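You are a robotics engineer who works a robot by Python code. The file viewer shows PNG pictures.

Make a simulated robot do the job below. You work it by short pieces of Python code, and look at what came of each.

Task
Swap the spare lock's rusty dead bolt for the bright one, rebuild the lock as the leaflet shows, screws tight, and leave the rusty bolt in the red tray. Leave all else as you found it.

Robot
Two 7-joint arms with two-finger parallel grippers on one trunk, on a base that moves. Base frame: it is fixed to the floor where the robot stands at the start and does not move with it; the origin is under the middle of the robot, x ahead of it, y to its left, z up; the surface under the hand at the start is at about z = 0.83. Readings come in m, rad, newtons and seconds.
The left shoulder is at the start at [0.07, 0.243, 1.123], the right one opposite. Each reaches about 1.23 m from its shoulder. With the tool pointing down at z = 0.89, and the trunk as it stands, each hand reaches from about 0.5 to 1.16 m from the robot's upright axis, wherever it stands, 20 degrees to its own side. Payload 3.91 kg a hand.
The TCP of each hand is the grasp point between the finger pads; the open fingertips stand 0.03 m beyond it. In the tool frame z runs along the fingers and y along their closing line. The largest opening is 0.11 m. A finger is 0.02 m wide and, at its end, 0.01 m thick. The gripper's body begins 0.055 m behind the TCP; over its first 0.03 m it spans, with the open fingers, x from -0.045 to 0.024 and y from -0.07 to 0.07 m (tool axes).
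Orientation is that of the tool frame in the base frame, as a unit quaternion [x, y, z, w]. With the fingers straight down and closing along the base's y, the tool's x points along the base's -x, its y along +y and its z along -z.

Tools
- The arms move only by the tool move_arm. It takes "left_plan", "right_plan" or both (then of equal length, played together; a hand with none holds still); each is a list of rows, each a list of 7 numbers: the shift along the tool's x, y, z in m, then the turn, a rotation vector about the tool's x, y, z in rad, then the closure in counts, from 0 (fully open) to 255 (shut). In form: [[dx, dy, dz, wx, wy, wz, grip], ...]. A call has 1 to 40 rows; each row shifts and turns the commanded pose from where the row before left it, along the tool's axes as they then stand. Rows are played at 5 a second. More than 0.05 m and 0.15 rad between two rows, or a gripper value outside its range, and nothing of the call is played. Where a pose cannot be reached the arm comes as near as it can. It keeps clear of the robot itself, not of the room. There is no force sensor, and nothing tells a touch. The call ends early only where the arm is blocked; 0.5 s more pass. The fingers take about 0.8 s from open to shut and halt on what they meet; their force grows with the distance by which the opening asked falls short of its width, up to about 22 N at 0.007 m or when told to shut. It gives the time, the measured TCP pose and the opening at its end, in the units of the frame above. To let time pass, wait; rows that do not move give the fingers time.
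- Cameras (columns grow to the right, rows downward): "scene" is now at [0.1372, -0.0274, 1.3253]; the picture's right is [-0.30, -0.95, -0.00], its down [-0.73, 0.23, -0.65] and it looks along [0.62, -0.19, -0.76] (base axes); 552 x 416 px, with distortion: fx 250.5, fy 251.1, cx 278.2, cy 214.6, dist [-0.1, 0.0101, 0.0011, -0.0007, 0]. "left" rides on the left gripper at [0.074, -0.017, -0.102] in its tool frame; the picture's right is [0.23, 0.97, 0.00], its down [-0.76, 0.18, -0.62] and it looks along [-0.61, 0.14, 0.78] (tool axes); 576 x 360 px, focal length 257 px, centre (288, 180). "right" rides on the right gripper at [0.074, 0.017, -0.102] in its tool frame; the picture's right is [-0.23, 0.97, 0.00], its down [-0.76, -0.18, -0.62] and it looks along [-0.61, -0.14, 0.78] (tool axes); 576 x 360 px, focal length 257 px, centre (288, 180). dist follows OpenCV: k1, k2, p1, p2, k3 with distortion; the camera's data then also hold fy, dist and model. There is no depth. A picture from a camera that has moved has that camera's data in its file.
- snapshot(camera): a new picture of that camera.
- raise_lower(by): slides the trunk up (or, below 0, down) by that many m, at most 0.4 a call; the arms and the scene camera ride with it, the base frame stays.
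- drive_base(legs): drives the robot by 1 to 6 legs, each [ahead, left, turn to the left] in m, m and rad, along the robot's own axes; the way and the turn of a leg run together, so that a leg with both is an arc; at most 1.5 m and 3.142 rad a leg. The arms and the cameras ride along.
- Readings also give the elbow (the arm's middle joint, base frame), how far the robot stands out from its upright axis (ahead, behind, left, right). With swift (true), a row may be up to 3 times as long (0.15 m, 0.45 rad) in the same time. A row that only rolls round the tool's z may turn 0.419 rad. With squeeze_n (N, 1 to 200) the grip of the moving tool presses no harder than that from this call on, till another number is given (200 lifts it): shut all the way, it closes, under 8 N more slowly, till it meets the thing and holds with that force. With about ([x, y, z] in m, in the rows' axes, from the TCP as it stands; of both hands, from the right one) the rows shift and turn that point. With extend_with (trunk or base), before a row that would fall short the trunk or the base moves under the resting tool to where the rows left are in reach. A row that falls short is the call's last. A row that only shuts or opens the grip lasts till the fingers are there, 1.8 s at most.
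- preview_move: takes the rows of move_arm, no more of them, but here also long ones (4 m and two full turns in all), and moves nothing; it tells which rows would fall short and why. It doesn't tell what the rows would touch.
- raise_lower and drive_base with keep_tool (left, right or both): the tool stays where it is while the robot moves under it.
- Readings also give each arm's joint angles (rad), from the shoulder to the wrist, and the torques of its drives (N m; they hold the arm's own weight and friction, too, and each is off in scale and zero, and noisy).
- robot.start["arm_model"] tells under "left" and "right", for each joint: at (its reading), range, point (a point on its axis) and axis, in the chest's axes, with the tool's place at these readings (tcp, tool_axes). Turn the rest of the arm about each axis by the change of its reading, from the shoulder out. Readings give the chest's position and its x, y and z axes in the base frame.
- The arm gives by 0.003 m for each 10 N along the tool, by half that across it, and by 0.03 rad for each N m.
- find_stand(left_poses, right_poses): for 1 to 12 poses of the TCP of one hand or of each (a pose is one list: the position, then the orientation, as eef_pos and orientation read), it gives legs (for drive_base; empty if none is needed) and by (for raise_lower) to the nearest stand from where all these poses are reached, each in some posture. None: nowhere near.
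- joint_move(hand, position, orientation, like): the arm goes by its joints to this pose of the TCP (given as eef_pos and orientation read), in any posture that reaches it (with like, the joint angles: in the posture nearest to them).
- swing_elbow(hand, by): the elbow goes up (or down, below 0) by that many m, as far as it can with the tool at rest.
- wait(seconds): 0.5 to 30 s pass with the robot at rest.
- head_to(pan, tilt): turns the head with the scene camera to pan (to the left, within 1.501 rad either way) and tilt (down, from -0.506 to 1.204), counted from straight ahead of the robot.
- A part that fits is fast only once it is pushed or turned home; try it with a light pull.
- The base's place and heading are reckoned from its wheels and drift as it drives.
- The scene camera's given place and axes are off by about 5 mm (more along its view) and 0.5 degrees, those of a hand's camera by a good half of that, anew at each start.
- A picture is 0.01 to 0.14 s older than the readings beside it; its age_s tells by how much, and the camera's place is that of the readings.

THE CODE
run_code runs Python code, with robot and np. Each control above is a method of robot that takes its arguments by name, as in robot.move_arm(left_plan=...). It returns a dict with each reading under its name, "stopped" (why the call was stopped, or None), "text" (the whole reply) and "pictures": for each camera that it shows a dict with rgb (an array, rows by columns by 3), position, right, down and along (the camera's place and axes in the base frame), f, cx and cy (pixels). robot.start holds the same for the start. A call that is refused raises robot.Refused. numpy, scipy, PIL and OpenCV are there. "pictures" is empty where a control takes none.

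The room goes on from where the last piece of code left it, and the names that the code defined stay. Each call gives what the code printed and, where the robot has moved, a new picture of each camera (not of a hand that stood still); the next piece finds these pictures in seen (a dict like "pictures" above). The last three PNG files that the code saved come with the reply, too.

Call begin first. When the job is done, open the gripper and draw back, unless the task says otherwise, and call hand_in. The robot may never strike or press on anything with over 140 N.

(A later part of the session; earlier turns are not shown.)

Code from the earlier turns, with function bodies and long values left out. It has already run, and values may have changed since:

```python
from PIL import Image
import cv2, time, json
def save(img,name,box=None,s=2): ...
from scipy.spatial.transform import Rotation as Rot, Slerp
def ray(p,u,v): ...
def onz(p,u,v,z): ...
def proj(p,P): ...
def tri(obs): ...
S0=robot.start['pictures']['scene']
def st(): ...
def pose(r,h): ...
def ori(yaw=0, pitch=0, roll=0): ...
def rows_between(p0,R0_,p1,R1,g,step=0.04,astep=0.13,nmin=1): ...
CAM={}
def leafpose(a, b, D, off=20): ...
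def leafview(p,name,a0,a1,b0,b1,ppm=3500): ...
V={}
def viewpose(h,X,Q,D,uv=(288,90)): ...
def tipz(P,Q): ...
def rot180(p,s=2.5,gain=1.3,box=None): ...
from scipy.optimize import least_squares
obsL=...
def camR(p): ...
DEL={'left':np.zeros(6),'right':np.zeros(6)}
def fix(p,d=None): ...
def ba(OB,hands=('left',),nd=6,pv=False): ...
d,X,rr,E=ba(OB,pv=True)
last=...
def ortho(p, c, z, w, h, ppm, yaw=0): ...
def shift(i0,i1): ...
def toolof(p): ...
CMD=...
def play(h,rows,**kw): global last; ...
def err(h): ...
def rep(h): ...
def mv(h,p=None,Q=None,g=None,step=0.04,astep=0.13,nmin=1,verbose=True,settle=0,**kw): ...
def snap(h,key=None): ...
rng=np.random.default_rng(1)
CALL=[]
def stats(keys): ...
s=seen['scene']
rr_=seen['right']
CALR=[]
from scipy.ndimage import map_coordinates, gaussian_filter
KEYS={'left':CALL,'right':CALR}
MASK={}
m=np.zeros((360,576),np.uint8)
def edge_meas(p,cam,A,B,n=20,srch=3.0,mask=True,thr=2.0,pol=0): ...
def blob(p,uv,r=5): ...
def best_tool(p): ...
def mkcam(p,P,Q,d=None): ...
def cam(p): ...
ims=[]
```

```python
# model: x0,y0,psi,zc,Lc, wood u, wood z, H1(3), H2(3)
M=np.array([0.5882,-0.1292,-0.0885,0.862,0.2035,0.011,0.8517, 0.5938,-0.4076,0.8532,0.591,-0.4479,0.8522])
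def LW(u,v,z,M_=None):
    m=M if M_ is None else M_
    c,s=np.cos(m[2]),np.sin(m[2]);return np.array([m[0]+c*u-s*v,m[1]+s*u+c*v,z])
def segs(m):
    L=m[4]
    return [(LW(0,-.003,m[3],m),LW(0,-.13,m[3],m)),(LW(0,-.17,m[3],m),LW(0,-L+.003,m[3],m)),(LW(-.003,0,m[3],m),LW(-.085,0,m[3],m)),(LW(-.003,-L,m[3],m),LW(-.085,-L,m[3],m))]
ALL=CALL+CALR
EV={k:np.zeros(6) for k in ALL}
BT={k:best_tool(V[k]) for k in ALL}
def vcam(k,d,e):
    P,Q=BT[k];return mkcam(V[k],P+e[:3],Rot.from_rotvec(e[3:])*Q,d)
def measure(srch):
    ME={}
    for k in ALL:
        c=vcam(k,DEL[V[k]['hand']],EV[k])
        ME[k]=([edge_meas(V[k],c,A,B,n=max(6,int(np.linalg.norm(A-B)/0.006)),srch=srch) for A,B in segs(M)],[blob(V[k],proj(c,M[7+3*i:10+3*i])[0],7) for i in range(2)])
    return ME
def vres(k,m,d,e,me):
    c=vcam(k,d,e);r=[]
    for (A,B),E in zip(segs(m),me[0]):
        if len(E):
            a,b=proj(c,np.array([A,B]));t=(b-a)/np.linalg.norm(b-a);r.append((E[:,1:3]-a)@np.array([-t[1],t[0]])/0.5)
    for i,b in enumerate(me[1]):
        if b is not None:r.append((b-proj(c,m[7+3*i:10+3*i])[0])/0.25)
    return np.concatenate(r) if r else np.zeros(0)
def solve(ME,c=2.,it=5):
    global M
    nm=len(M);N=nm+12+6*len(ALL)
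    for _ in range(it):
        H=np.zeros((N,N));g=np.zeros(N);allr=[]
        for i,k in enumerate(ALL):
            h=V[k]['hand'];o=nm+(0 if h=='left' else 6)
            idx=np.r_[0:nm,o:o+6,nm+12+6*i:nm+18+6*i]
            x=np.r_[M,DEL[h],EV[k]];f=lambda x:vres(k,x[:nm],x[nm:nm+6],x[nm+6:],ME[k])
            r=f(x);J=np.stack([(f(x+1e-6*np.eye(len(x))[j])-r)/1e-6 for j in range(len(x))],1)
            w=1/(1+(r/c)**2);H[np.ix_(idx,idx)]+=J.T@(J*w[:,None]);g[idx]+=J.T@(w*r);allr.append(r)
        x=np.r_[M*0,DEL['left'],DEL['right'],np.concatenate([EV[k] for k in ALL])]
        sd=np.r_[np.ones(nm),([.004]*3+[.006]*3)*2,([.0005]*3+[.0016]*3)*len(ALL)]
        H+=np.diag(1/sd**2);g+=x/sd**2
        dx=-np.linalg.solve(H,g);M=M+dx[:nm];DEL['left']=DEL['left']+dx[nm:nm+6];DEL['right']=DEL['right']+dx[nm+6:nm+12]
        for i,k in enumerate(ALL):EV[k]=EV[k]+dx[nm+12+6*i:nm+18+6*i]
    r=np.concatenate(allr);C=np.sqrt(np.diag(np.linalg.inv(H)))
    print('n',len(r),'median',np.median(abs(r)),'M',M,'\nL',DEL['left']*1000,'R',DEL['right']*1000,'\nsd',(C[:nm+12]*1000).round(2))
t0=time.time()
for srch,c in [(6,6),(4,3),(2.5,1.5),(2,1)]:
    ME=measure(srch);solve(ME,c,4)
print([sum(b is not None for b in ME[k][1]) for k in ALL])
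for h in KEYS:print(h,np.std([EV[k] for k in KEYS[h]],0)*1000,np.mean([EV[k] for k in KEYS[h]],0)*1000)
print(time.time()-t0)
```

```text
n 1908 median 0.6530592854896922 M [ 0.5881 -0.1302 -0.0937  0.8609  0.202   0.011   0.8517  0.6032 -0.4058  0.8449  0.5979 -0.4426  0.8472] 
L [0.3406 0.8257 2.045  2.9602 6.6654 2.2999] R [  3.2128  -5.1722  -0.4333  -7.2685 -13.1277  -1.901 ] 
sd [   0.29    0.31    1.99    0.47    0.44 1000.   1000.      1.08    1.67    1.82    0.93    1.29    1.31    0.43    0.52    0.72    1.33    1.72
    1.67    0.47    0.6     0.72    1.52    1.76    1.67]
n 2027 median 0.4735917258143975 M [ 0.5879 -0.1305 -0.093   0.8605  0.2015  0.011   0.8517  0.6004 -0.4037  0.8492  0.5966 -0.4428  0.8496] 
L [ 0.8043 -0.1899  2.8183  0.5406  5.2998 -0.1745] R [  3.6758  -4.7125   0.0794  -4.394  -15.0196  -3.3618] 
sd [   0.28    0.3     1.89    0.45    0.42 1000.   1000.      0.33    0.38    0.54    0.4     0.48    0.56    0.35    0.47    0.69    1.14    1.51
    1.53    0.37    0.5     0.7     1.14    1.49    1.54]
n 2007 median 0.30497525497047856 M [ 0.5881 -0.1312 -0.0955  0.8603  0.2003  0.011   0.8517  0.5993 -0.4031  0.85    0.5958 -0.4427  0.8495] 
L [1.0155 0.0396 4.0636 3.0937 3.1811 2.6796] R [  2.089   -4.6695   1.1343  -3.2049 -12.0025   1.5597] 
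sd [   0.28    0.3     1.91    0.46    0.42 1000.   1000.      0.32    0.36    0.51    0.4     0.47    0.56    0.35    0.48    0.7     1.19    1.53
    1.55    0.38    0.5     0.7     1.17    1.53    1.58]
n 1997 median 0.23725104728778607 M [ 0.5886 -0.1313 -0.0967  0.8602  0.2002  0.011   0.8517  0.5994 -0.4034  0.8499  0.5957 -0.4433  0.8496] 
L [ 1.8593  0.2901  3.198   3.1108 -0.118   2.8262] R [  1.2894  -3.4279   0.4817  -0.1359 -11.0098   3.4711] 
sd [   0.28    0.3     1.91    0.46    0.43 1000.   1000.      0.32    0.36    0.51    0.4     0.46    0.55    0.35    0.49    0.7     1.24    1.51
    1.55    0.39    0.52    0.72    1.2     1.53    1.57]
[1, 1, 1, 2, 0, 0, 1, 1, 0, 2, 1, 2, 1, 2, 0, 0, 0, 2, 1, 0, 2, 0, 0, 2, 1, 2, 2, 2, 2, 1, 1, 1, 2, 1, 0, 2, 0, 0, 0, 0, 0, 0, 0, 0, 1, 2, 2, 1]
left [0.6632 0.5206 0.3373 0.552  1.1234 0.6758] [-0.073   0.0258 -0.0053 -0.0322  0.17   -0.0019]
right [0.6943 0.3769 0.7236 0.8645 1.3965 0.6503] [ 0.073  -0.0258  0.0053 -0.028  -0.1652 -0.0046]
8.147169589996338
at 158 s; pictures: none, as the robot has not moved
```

```python
for srch,c in [(3,1.5),(3,1.5),(2,1),(2,1)]:
    ME=measure(srch);solve(ME,c,6)
for h in KEYS:print(h,np.std([EV[k] for k in KEYS[h]],0)*1000)
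print([round(float(np.median(abs(vres(k,M,DEL[V[k]['hand']],EV[k],ME[k])))),2) for k in ALL])
print(np.array([EV[k][:3]*1000 for k in ALL]).round(1).T)
ims=[]
for k in CALL[::3]+CALR[::3]:
    c=vcam(k,DEL[V[k]['hand']],EV[k]);ctr=LW(-.04,-.1,0)
    im=ortho(c,ctr,M[3],0.23,0.11,1600,M[2]).copy()
    for v in(0,-M[4]):im[::4,int(round((0.115-(v+.1))*1600))]=(255,0,0)
    im[int(round((0.055-.04)*1600)),::4]=(255,0,0)
    ims.append(im)
Image.fromarray(np.vstack([np.hstack(ims[i:i+4]) for i in range(0,16,4)])).save('a.png')
```

```text
n 2008 median 0.21606877101734462 M [ 0.5889 -0.1311 -0.0976  0.8603  0.2005  0.011   0.8517  0.5994 -0.4038  0.8501  0.5956 -0.4437  0.85  ] 
L [ 2.3162  0.292   2.2351  2.1758 -1.7781  2.858 ] R [  0.7855  -2.3445  -0.4987   2.0436 -10.1746   4.3686] 
sd [   0.27    0.3     1.86    0.45    0.42 1000.   1000.      0.31    0.35    0.5     0.38    0.45    0.53    0.33    0.46    0.69    1.11    1.44
    1.5     0.36    0.5     0.7     1.11    1.46    1.51]
n 2032 median 0.2003468060863821 M [ 0.5889 -0.131  -0.097   0.8602  0.2006  0.011   0.8517  0.5996 -0.4039  0.85    0.5958 -0.4439  0.8498] 
L [ 2.3276  0.3291  2.1252  2.2942 -1.6664  2.4423] R [ 0.3629 -2.0199 -0.7508  2.9365 -8.7601  4.5847] 
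sd [   0.27    0.3     1.86    0.45    0.42 1000.   1000.      0.32    0.35    0.5     0.38    0.45    0.53    0.32    0.46    0.68    1.09    1.43
    1.49    0.35    0.49    0.7     1.09    1.46    1.51]
n 2022 median 0.16508728356498575 M [ 0.5888 -0.1309 -0.0961  0.86    0.2006  0.011   0.8517  0.5997 -0.4039  0.8499  0.5959 -0.4438  0.8497] 
L [ 2.2191  0.3312  2.1858  2.548  -1.0762  2.0641] R [ 0.1278 -2.0198 -0.8095  3.0371 -7.7654  4.3484] 
sd [   0.27    0.3     1.86    0.45    0.42 1000.   1000.      0.32    0.35    0.5     0.38    0.45    0.53    0.32    0.46    0.69    1.08    1.44
    1.5     0.35    0.5     0.7     1.1     1.45    1.52]
n 2008 median 0.15927572311919824 M [ 0.5888 -0.1309 -0.096   0.86    0.2006  0.011   0.8517  0.5997 -0.4039  0.8499  0.5959 -0.4439  0.8497] 
L [ 2.1966  0.3562  2.1612  2.609  -0.983   2.0398] R [ 0.1011 -1.9948 -0.8368  3.0764 -7.6704  4.3094] 
sd [   0.27    0.3     1.86    0.45    0.42 1000.   1000.      0.32    0.35    0.5     0.38    0.45    0.53    0.32    0.46    0.69    1.08    1.44
    1.51    0.35    0.5     0.7     1.1     1.45    1.52]
left [0.6585 0.3403 0.2817 0.5709 1.1355 0.6716]
right [0.6986 0.2835 0.3245 0.6189 1.2986 0.7827]
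[0.42, 0.1, 0.22, 0.17, 0.16, 0.32, 0.12, 0.14, 0.08, 0.15, 0.11, 0.05, 0.19, 0.5, 0.1, 0.11, 0.31, 0.13, 0.09, 0.1, 0.11, 0.1, 0.24, 0.12, 0.14, 0.18, 0.34, 0.34, 0.23, 0.16, 0.11, 0.08, 0.43, 0.19, 0.1, 0.12, 0.16, 0.25, 0.35, 0.37, 0.19, 0.17, 0.15, 0.19, 0.1, 0.09, 0.19, 0.42]
[[-0.3 -0.4 -0.1  0.5  0.6 -0.6  0.6 -0.2 -0.1  0.3  0.3  0.1  0.6  0.5  0.3  0.2 -2.6  0.3 -0.2  0.4 -0.6  0.2 -0.1  0.5 -0.1  0.4  0.3 -0.1  0.3
   0.1  0.3  0.3 -0.3  0.1  0.8 -0.   0.2  0.7  0.2 -2.7 -0.9  0.   0.6  0.2  0.5  0.3 -0.2 -1.1]
 [ 0.1 -0.1 -0.6 -1.  -0.1  0.1 -0.2 -0.2  0.3 -0.6 -0.4  0.  -0.   0.3 -0.   0.5  0.2  0.   0.1  0.   0.4  0.1  0.1  0.4 -0.3  0.1  0.4  0.6  0.2
   0.2  0.1 -0.1  0.   0.1 -0.1  0.2  0.  -0.5 -0.2  0.4  0.2  0.1 -0.  -0.5 -0.3 -0.3 -0.2  0.4]
 [-0.4 -0.5 -0.4 -0.2 -0.2 -0.1  0.1 -0.   0.2  0.2  0.2 -0.   0.1 -0.1  0.  -0.2  0.3  0.2  0.1  0.  -0.1  0.2 -0.5  0.8 -0.4 -0.1  0.3 -0.5 -0.2
  -0.2 -0.   0.1 -0.2  0.3 -0.1  0.1  0.4 -0.1 -0.1  0.8 -0.6  0.5 -0.1  0.2  0.5  0.3 -0.1 -0.2]]
at 158 s; pictures: a.png
```

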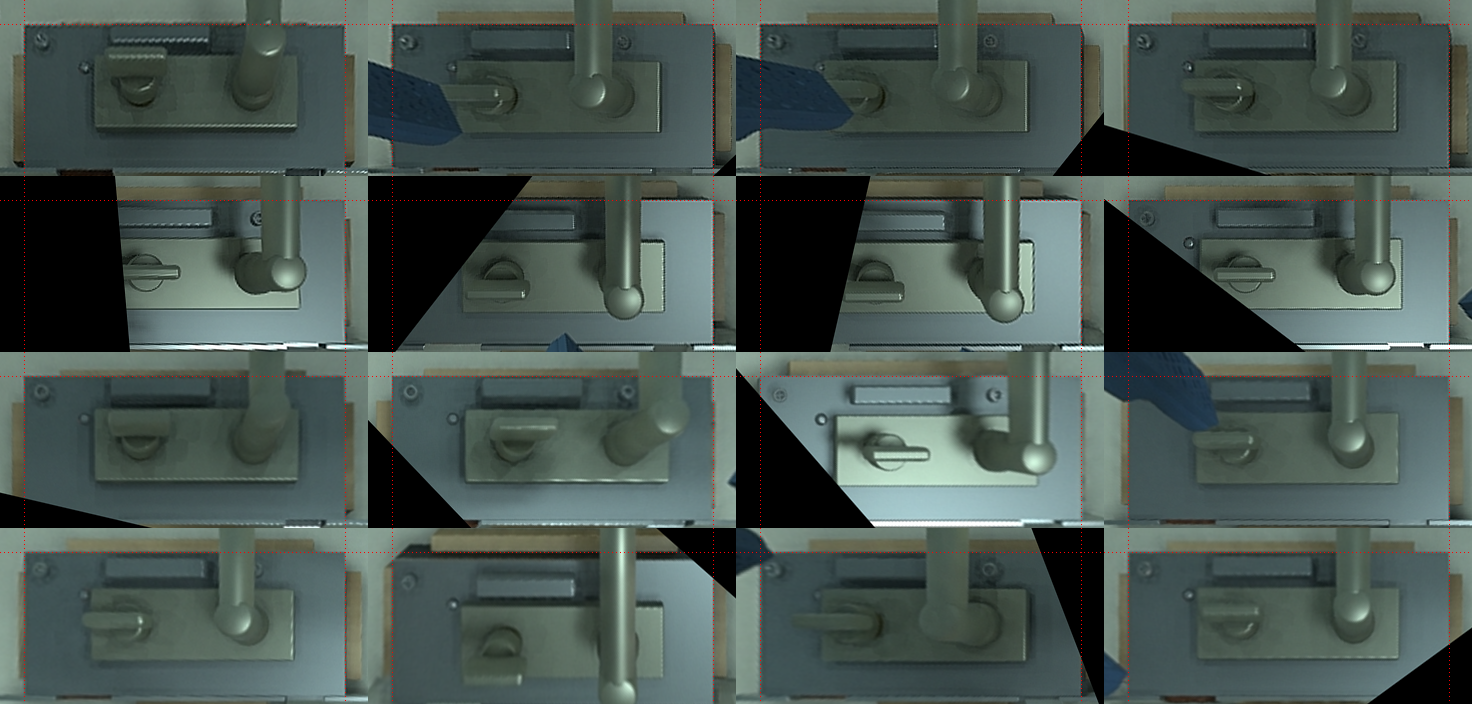

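```python
ALL=[k for i,k in enumerate(CALL+CALR) if i not in(16,39,40)]
for k in ALL:EV[k]*=0
for srch,c in [(2.5,1.5),(2,1),(2,1)]:
    ME=measure(srch);solve(ME,c,6)
for h in KEYS:print(h,np.std([EV[k] for k in KEYS[h] if k in ALL],0)*1000)
print(np.array([EV[k][:3]*1000 for k in ALL]).round(1).T)
def toolcam(h):
    return mkcam({'hand':h,'f':257.4,'cx':288.,'cy':180.,'rgb':None},np.zeros(3),Rot.identity())
def draw(im,pts,box,s,col=(255,0,0),closed=False):
    q=((np.asarray(pts)-box[:2])*s*16-8).round().astype(np.int32)
    cv2.polylines(im,[q],closed,col,1,cv2.LINE_AA,4)
def crop(p,box,s,gain=1.4):
    return np.array(Image.fromarray(np.clip(p['rgb']*gain,0,255).astype(np.uint8)).crop(box).resize((int((box[2]-box[0])*s),int((box[3]-box[1])*s)),Image.BICUBIC))
ims=[]
for h,k in(('left','cl22'),('right','cr2')):
    box=(130,80,450,220);im=crop(V[k],box,4.5,1.8);c=toolcam(h)
    for s_ in(-1,1):
        draw(im,proj(c,np.array([[x,s_*0.055,z] for x,z in[(.01,-.02),(.01,.03),(-.01,.03),(-.01,-.02)]])),np.array(box),4.5)
    ims.append(im)
Image.fromarray(np.vstack(ims)).save('a.png')
```

```text
n 1891 median 0.18306996678885057 M [ 0.5878 -0.1309 -0.0921  0.8611  0.2004  0.011   0.8517  0.5999 -0.4036  0.8509  0.5962 -0.4436  0.8507] 
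L [ 1.8214  1.024   1.3995  3.6586  1.3601 -1.0614] R [-0.2804 -1.6899 -1.6127  3.0419 -5.7213  1.0165] 
sd [   0.29    0.31    1.92    0.46    0.43 1000.   1000.      0.32    0.36    0.51    0.39    0.46    0.54    0.33    0.47    0.7     1.08    1.48
    1.55    0.36    0.5     0.72    1.09    1.5     1.56]
n 1890 median 0.15111290879579525 M [ 0.5878 -0.1309 -0.0917  0.861   0.2004  0.011   0.8517  0.5999 -0.4035  0.851   0.5963 -0.4435  0.8508] 
L [ 1.8369  0.8865  1.4499  3.2997  1.4396 -1.3288] R [-0.3415 -1.7525 -1.6435  2.8581 -5.4234  0.8033] 
sd [   0.29    0.31    1.93    0.47    0.43 1000.   1000.      0.32    0.36    0.52    0.39    0.46    0.55    0.33    0.47    0.7     1.1     1.48
    1.56    0.37    0.5     0.72    1.11    1.52    1.57]
n 1882 median 0.14947498086938998 M [ 0.5878 -0.1309 -0.0916  0.861   0.2003  0.011   0.8517  0.5999 -0.4035  0.8509  0.5963 -0.4434  0.8508] 
L [ 1.8316  0.8706  1.5223  3.3514  1.4876 -1.4391] R [-0.3469 -1.7869 -1.5488  2.9081 -5.3735  0.6945] 
sd [   0.29    0.31    1.93    0.47    0.43 1000.   1000.      0.32    0.36    0.52    0.39    0.46    0.55    0.33    0.47    0.7     1.1     1.48
    1.56    0.37    0.5     0.72    1.11    1.52    1.57]
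left [0.3514 0.2946 0.2555 0.483  0.5841 0.6872]
right [0.2928 0.2485 0.2371 0.4173 0.5766 0.7344]
[[-0.2 -0.4 -0.1  0.3  0.4 -0.8  0.5 -0.5 -0.   0.4  0.3 -0.1  0.4  0.3  0.2 -0.1 -0.3 -0.6  0.1 -0.4 -0.1  0.1  0.4  0.1  0.2  0.1 -0.1  0.2 -0.2
   0.   0.3 -0.2  0.1  0.5 -0.  -0.1  0.4 -0.1 -0.4  0.2 -0.2  0.4  0.1 -0.1 -0.9]
 [-0.   0.1 -0.6 -0.7  0.2  0.3  0.1  0.1  0.1 -0.4 -0.4 -0.  -0.2  0.  -0.1  0.5 -0.2  0.1 -0.   0.3  0.1  0.2  0.3 -0.4 -0.1  0.1  0.4 -0.1 -0.1
  -0.  -0.2 -0.   0.2  0.4  0.6  0.1 -0.4 -0.  -0.   0.2 -0.4 -0.2 -0.1 -0.2  0.3]
 [-0.4 -0.5 -0.4 -0.2 -0.2 -0.1  0.1 -0.1  0.2  0.1  0.2  0.   0.2  0.2  0.  -0.2  0.2  0.1  0.  -0.   0.2 -0.3  0.7 -0.4 -0.2  0.2 -0.5  0.1 -0.
  -0.1  0.  -0.2  0.3 -0.   0.2  0.3 -0.1 -0.1  0.4 -0.1  0.1  0.4  0.2 -0.1 -0.1]]
at 158 s; pictures: a.png
```

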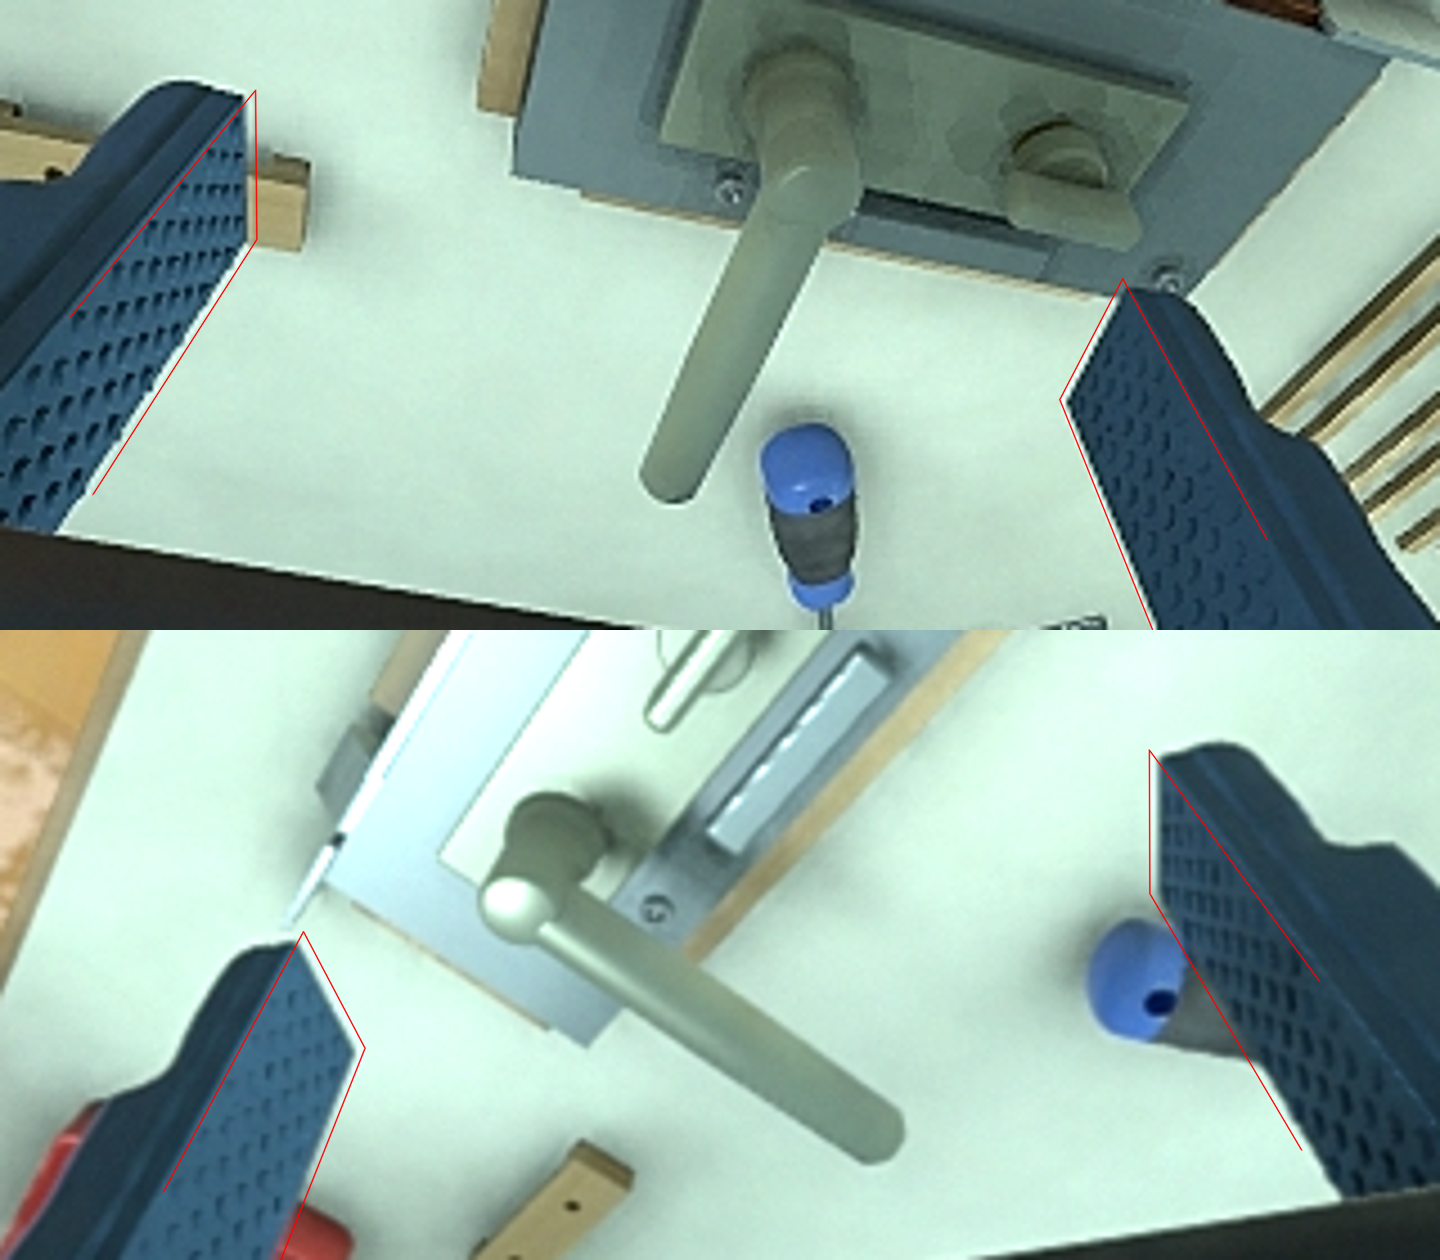

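```python
def WL(X):
    c,s=np.cos(M[2]),np.sin(M[2]);dx,dy=X[0]-M[0],X[1]-M[1];return np.array([c*dx+s*dy,-s*dx+c*dy,X[2]])
PSI=np.degrees(M[2])
def refine(p,S,pts=(),sp=.0005,sr=.0015,verbose=False,srchs=(3,2)):
    # refine the tool pose of a picture against model edges S=[(A,B,pol)]
    P,Q=best_tool(p) if 'cmd' in p else toolof(p);e=np.zeros(6)
    mk=lambda e:mkcam(p,P+e[:3],Rot.from_rotvec(e[3:])*Q)
    for srch in srchs:
        c=mk(e);E=[edge_meas(p,c,s[0],s[1],n=max(5,int(np.linalg.norm(s[0]-s[1])/0.005)),srch=srch,pol=(s[2] if len(s)>2 else 0),mask=p.get('open',.11)>.1) for s in S]
        def res(e):
            c=mk(e);r=[]
            for s,m in zip(S,E):
                if len(m):
                    a,b=proj(c,np.array([s[0],s[1]]));t=(b-a)/np.linalg.norm(b-a);r.append((m[:,1:3]-a)@np.array([-t[1],t[0]])/0.4)
            r=np.concatenate(r) if r else np.zeros(0)
            return np.r_[np.sign(r)*np.sqrt(np.log1p(r**2)),e/np.array([sp]*3+[sr]*3)]
        s_=least_squares(res,e,x_scale=1e-3);e=s_.x
    if verbose:print('refine',(e*1000).round(1),'n',len(s_.fun)-6,'med',np.median(abs(s_.fun)).round(2))
    c=mk(e);c['tool']=(P+e[:3],Rot.from_rotvec(e[3:])*Q);return c
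CL={k:refine(V[k],segs(M),sp=.0008,sr=.002,verbose=True) for k in obsL}
def tr4(name,d,C=None,x0=100,y0=0,s=4):
    C=C or CL
    X,e=tri([(C[k],x0+u/s,y0+v/s) for k,(u,v) in d.items()]);print(name,(WL(X)*1000).round(1),'res',np.round(np.array(e)*1000,1));return X
for n in ['A','B','D','S1','S2','PIN','WL','WR']:tr4(n,{k:d[n] for k,d in obsL.items() if n in d})
tr4('plFR',dict(l0=(470,220),l5=(504,208),l3=(928,107),l6=(622,569),l7=(941,530)))
tr4('plFL',dict(l0=(1072,205),l5=(1031,195),l3=(854,607),l6=(563,42),l7=(474,468)))
tr4('plBR',dict(l0=(505,421),l5=(523,404),l3=(727,97),l7=(982,373)))
tr4('plBL',dict(l0=(1046,412),l5=(1025,385),l3=(703,601),l6=(773,37),l7=(473,296)))
tr4('ball',dict(l0=(590,385),l1=(612,494),l2=(674,290),l3=(826,290),l4=(592,437),l5=(621,290),l6=(688,547),l7=(866,510)))
tr4('knob',dict(l0=(947,362),l5=(945,290),l4=(910,430),l6=(668,208),l7=(567,453),l3=(793,567)))
tr4('ribFR',dict(l0=(740,451),l5=(750,430),l6=(812,372),l7=(766,307)))
tr4('ribBL',dict(l0=(991,487),l5=(982,462),l6=(858,96),l7=(516,229)))
tr4('levend',dict(l0=(645,805),l1=(925,780),l2=(325,622),l3=(245,240),l4=(664,683),l5=(657,797),l6=(1180,522)))
tr4('railend',dict(l0=(1372,790),l5=(1386,832),l4=(1328,658)))
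```

```text
refine [ 0.3  0.1 -0.   0.1 -0.4  0.1] n 62 med 0.15
refine [ 0.4 -0.2  0.6 -0.1 -0.5 -0.4] n 50 med 0.09
refine [ 0.2  0.4  1.4  1.3 -0.5 -0.4] n 44 med 0.13
refine [-1.1  0.9  0.5  1.3  0.9  0.5] n 39 med 0.37
refine [-0.9 -0.   0.7  0.2  0.3 -0.7] n 52 med 0.2
refine [ 0.4 -0.1 -1.3 -0.7 -1.   0.4] n 62 med 0.26
refine [-0.2  0.4 -0.3  0.7  0.  -1. ] n 36 med 0.39
refine [-0.7 -0.3  0.2 -0.1  0.4  1.1] n 55 med 0.18
A [ -0.5  -0.2 860.8] res [0.1 0.3 0.3 0.8 0.4 0.3 0.8]
B [  -0.2 -200.3  860.5] res [0.2 0.4 0.1 0.5 0.2 0.2 0.4]
D [ -89.3 -200.6  860.4] res [0.5 0.5 0.4 0.6]
S1 [-11.7 -11.9 863.4] res [0.2 0.6 0.2 0.3 0.2 0.4 0.3]
S2 [ -11.9 -145.5  863. ] res [0.3 0.3]
PIN [-27.1 -38.1 860.6] res [0.4 0.3 0.4 0.5 0.3 0.1 0.4]
WL [ 10.3 -20.1 850.6] res [0.3 0.2 1.6 1.  0.4 0.5]
WR [  10.6 -179.9  850.3] res [0.4 0.5 0.1 0.3 0.2]
plFR [ -67.4 -168.5  866.2] res [0.6 0.2 0.3 0.7 0.8]
plFL [-67.1 -46.4 867.8] res [0.3 0.3 0.3 0.1 0.1]
plBR [ -24.8 -168.1  866.6] res [0.1 0.4 0.4 0.3]
plBL [-24.6 -46.3 868.7] res [1.1 0.3 0.4 0.4 1. ]
ball [ -46.4 -141.1  903. ] res [0.4 0.4 1.2 0.4 1.3 0.6 0.7 0.2]
knob [-46. -73. 895.] res [0.2 0.7 0.4 1.2 0.7 0.5]
ribFR [ -16.7 -114.2  868.1] res [0.3 0.2 0.4 0.4]
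ribBL [ -7.6 -56.8 871. ] res [0.9 0.5 0.2 0.5]
levend [  66.8 -141.2  897.8] res [0.4 2.2 1.5 1.3 0.5 0.9 1.3]
railend [115.3  86.9 844.7] res [0.3 1.  0.7]
at 158 s; pictures: none, as the robot has not moved
```

```python
mv('right',[0.48,-0.5,1.03],ori(PSI,0))
for key,X_,yaw,D in [('sd0',(0.77,-0.19,0.845),0,0.25),('sd1',(0.77,-0.19,0.845),-70,0.25),('sd2',(0.77,-0.19,0.845),80,0.27)]:
    Q=ori(yaw,0);P=viewpose('left',X_,Q,D);print(P,tipz(P,Q))
    mv('left',P,Q,settle=1);snap('left',key)
for k,n in zip(['sd0','sd1','sd2'],'abc'):Image.fromarray(crop(V[k],(100,0,476,210),4,1.3)).save(n+'.png')
```

```text
right cmd [ 0.48 -0.5   1.03] err mm [ 1.1 -1.2  0.5] mrad [ 2. -2.  2.] open 0.1098 elb [ 0.19 -0.92  1.24] j7 1.15 t 160.4
[ 0.7627 -0.1917  0.9779] 0.9478729734812585
left cmd [ 0.7627 -0.1917  0.9779] err mm [-0.4 -0.9  0.5] mrad [ 4. -4.  0.] open 0.1101 elb [0.47 0.22 1.22] j7 1.05 t 163.4
[ 0.7659 -0.1838  0.9779] 0.9478729734812582
left cmd [ 0.7659 -0.1838  0.9779] err mm [ 0.2  0.4 -0.2] mrad [ 1.  2. -6.] open 0.1101 elb [0.47 0.23 1.22] j7 -0.19 t 165.9
[ 0.7708 -0.204   0.9968] 0.9667509056835926
left cmd [ 0.7708 -0.204   0.9968] err mm [ 0.9 -1.2  0.5] mrad [ 2.  1. -4.] open 0.1101 elb [0.47 0.21 1.22] j7 2.44 t 170.8
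at 171 s; pictures: scene, right, left, a.png, b.png, c.png
```

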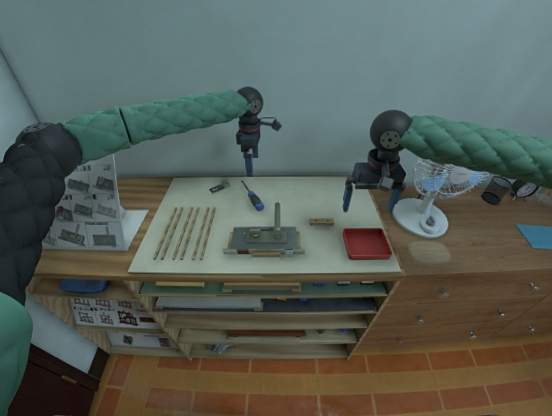

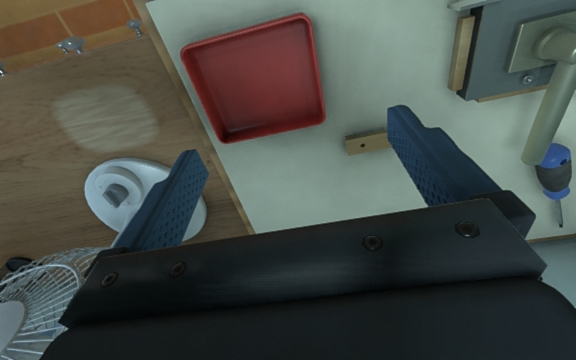

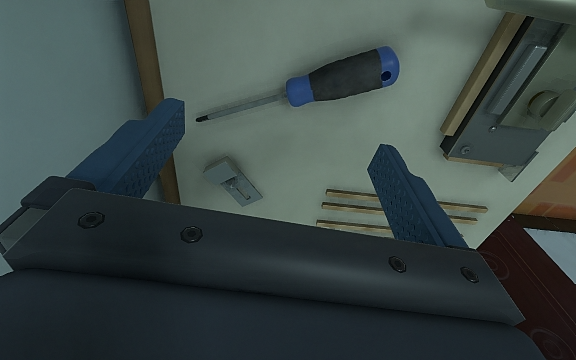

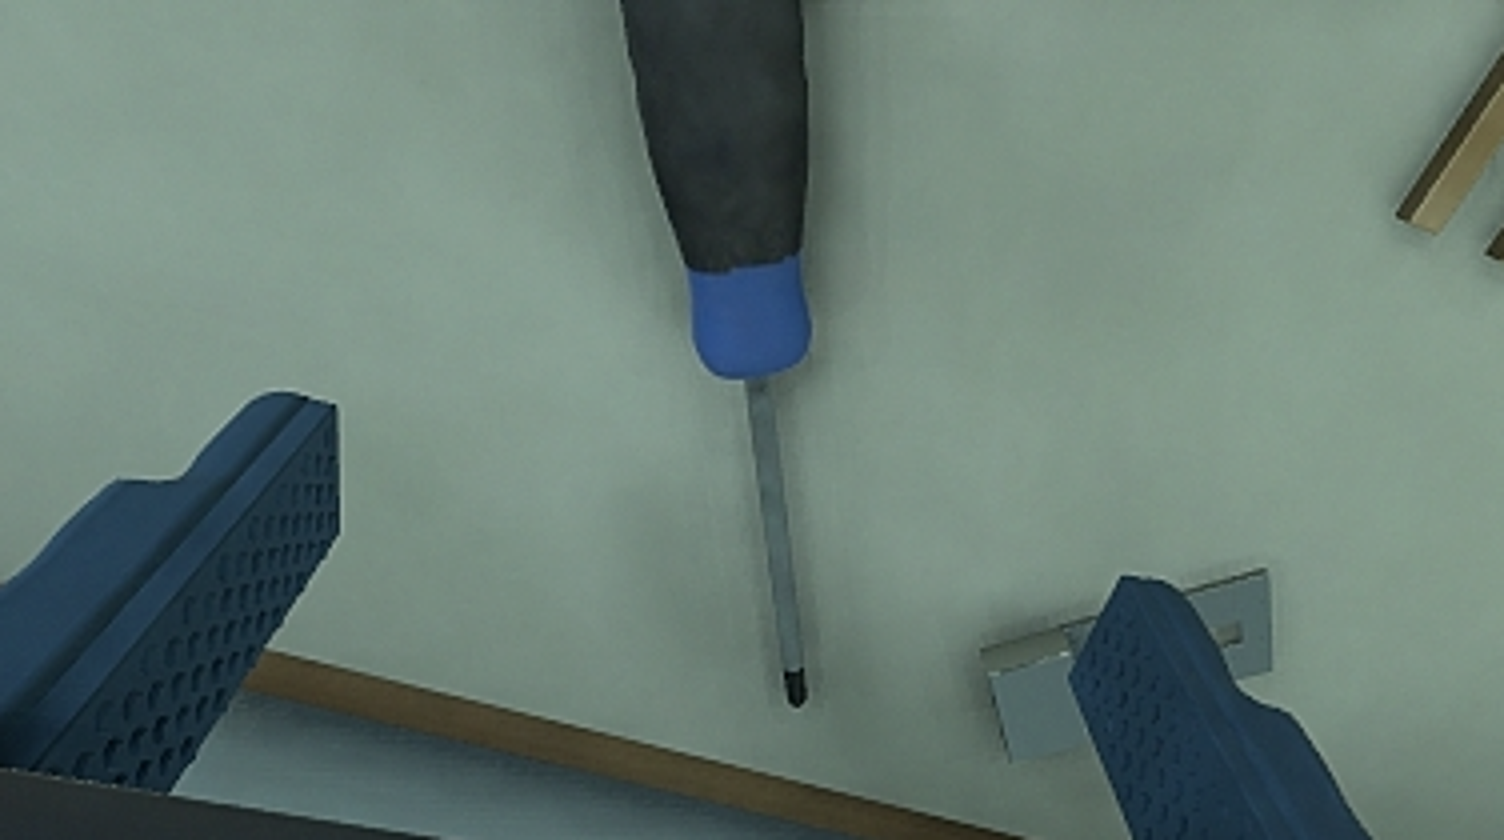

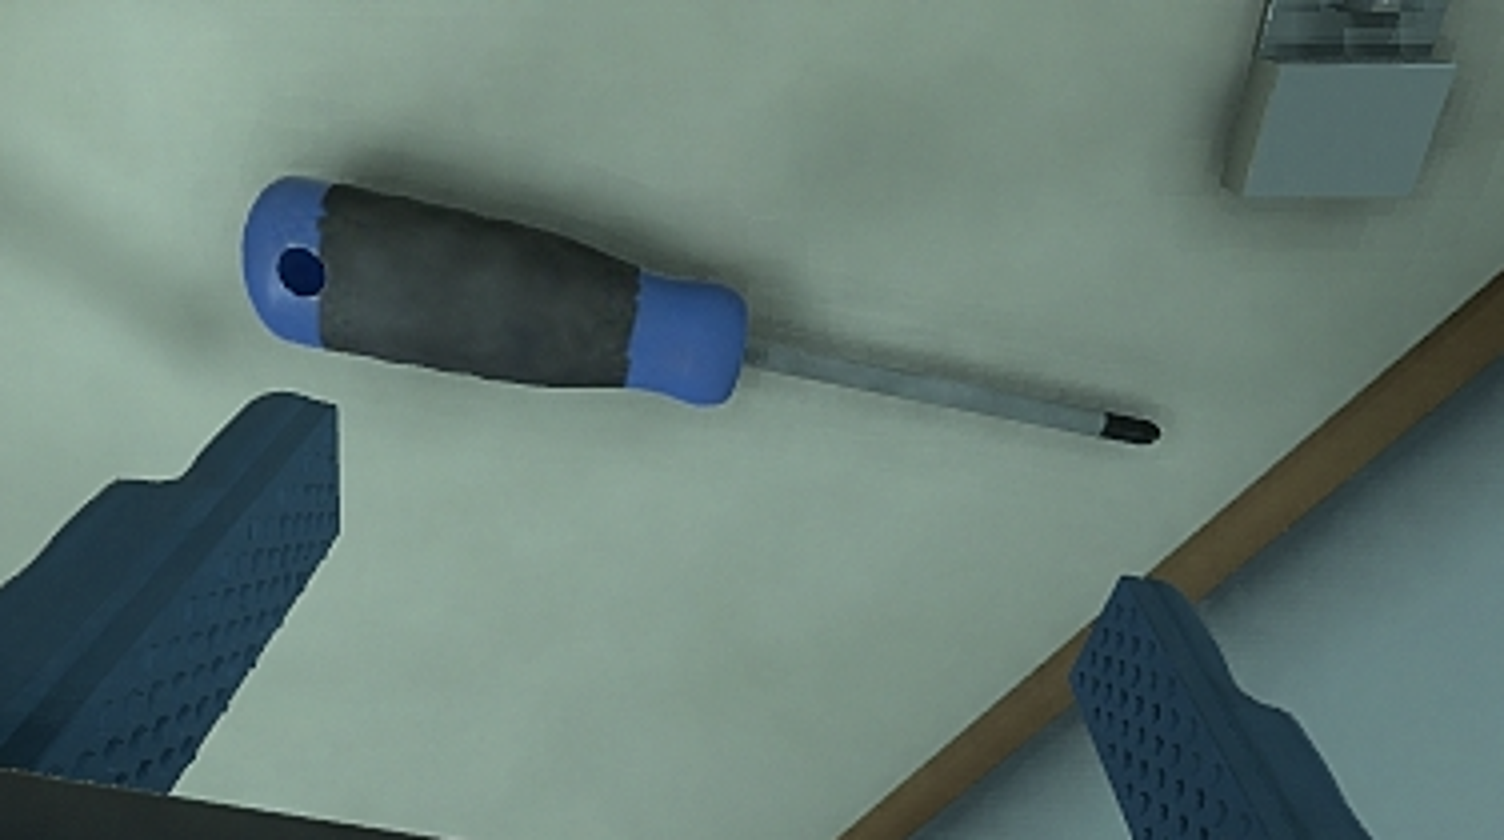

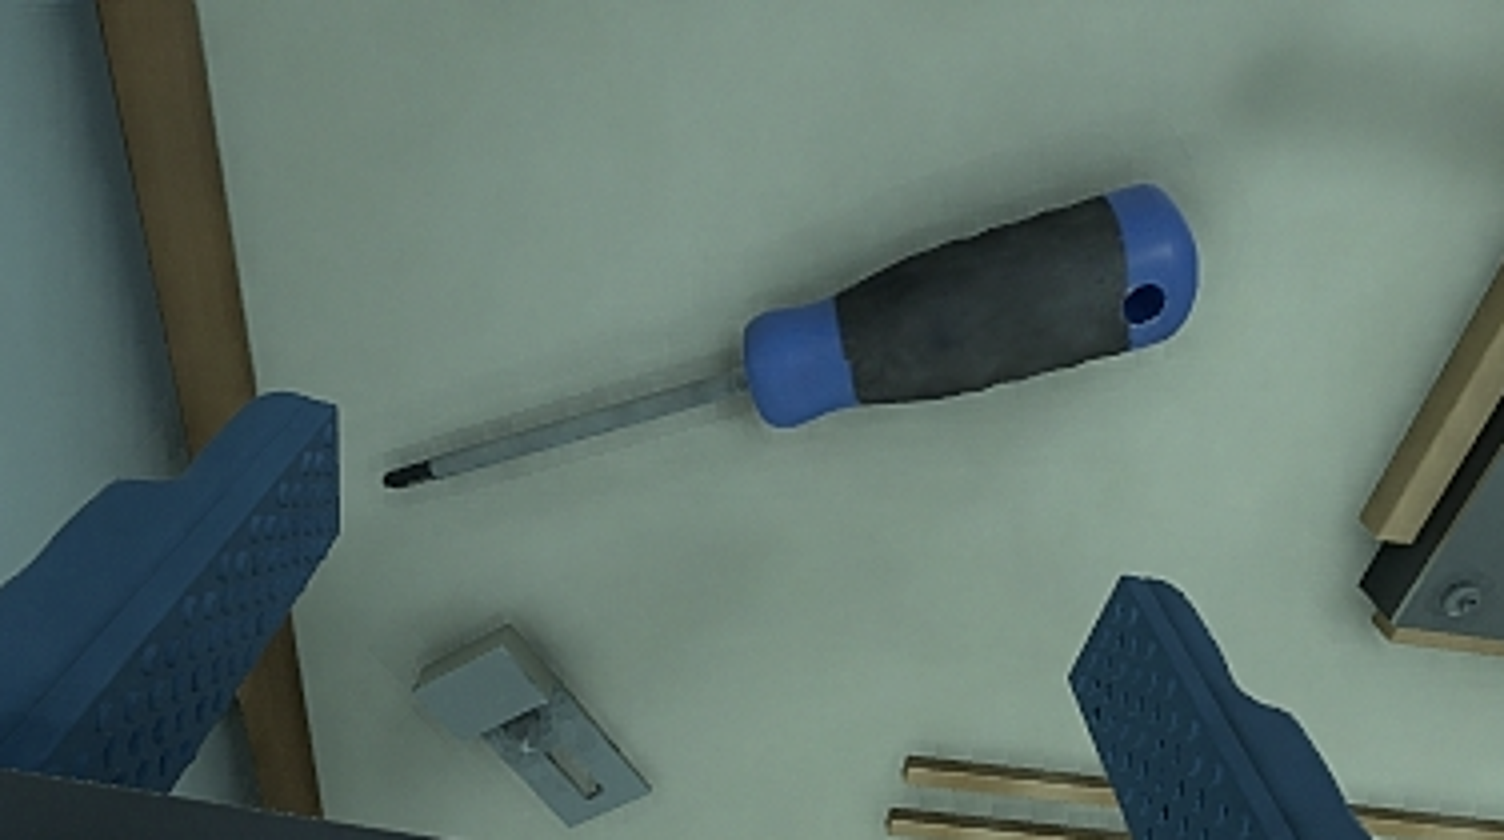

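```python
CS={k:cam(k) for k in ['sd0','sd1','sd2']}
SDtip=tr4('tip',dict(sd0=(797,708),sd1=(1161,433),sd2=(383,482)),CS)
SDn=tr4('neck',dict(sd0=(757,372),sd1=(742,351),sd2=(748,382)),CS)
SDe=tr4('butt',dict(sd1=(243,250),sd2=(1198,258)),CS)
tr4('hole',dict(sd1=(301,271),sd2=(1144,304)),CS)
print(SDtip,SDn,SDe,np.linalg.norm(SDtip-SDn),np.linalg.norm(SDtip-SDe))
B1=tr4('bolt head corner',dict(sd0=(990,674),sd1=(1243,197),sd2=(502,642)),CS)
B2=tr4('bolt head corner2',dict(sd0=(1009,762),sd1=(1415,195),sd2=(414,690)),CS)
B3=tr4('bolt bottom',dict(sd0=(981,650),sd1=(1223,184),sd2=(510,623)),CS)
B4=tr4('tail',dict(sd0=(1269,574),sd2=(651,791)),CS)
print(B1,B2,B3,B4,last['chest position'])
for key,X_,yaw,pit,D in [('b0',(0.83,-0.06,0.838),35,0,0.18),('b1',(0.83,-0.06,0.838),-65,0,0.18),('r0',(0.6,0.03,0.84),-20,-10,0.3)]:
    Q=ori(yaw,pit);P=viewpose('left',X_,Q,D,(280,95));print(P,tipz(P,Q))
    if key=='r0': mv('left',CMD['left'][0]+[0,0,0.07])
    mv('left',P,Q,settle=1);snap('left',key)
for k,n in zip(['b0','b1','r0'],'abc'):Image.fromarray(crop(V[k],(100,0,476,210),4,1.3)).save(n+'.png')
```

```text
tip [278.4   5.1 843. ] res [1.  0.8 0.2]
neck [185.4 -39.1 852.1] res [0.8 0.9 0.2]
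butt [ 91.8 -83.4 858.8] res [0.1 0.1]
hole [104.4 -74.9 869.8] res [0.1 0.1]
[ 0.8654 -0.1513  0.843 ] [ 0.7689 -0.1868  0.8521] [ 0.6716 -0.2224  0.8588] 0.10331964636083592 0.20707127387445795
bolt head corner [245.6  48.2 850.5] res [0.5 0.1 0.5]
bolt head corner2 [272.4  69.2 850.6] res [0.9 0.8 0.8]
bolt bottom [245.2  48.  839.9] res [0.3 0.2 0.3]
tail [197.6 107.9 842.4] res [0.4 0.4]
[ 0.8368 -0.1054  0.8505] [ 0.8654 -0.0869  0.8506] [ 0.8364 -0.1055  0.8399] [ 0.7944 -0.0416  0.8424] [-0.1151, -0.2066, 1.2342]
[ 0.8346 -0.047   0.9037] 0.8736661686649454
left cmd [ 0.8346 -0.047   0.9037] err mm [ 1.4 -0.8  0.1] mrad [-1. -3. -2.] open 0.1101 elb [0.45 0.28 1.18] j7 1.39 t 173.4
[ 0.842  -0.0668  0.9037] 0.8736661686649454
left cmd [ 0.842  -0.0668  0.9037] err mm [ 0.6 -1.5  1.5] mrad [ 3.  5. -3.] open 0.1101 elb [0.46 0.25 1.18] j7 -0.35 t 176.9
[0.6019 0.0314 1.0207] 0.9894153011669986
left cmd [ 0.842  -0.0668  0.9737] err mm [ 0.5 -2.2  0.2] mrad [ 2.  6. -2.] open 0.1101 elb [0.46 0.26 1.21] j7 -0.35 t 177.7
left cmd [0.6019 0.0314 1.0207] err mm [ 0.2 -0.6  1.3] mrad [-2.  3. -2.] open 0.1101 elb [0.33 0.43 1.24] j7 0.68 t 179.9
at 180 s; pictures: scene, left, a.png, b.png, c.png
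```

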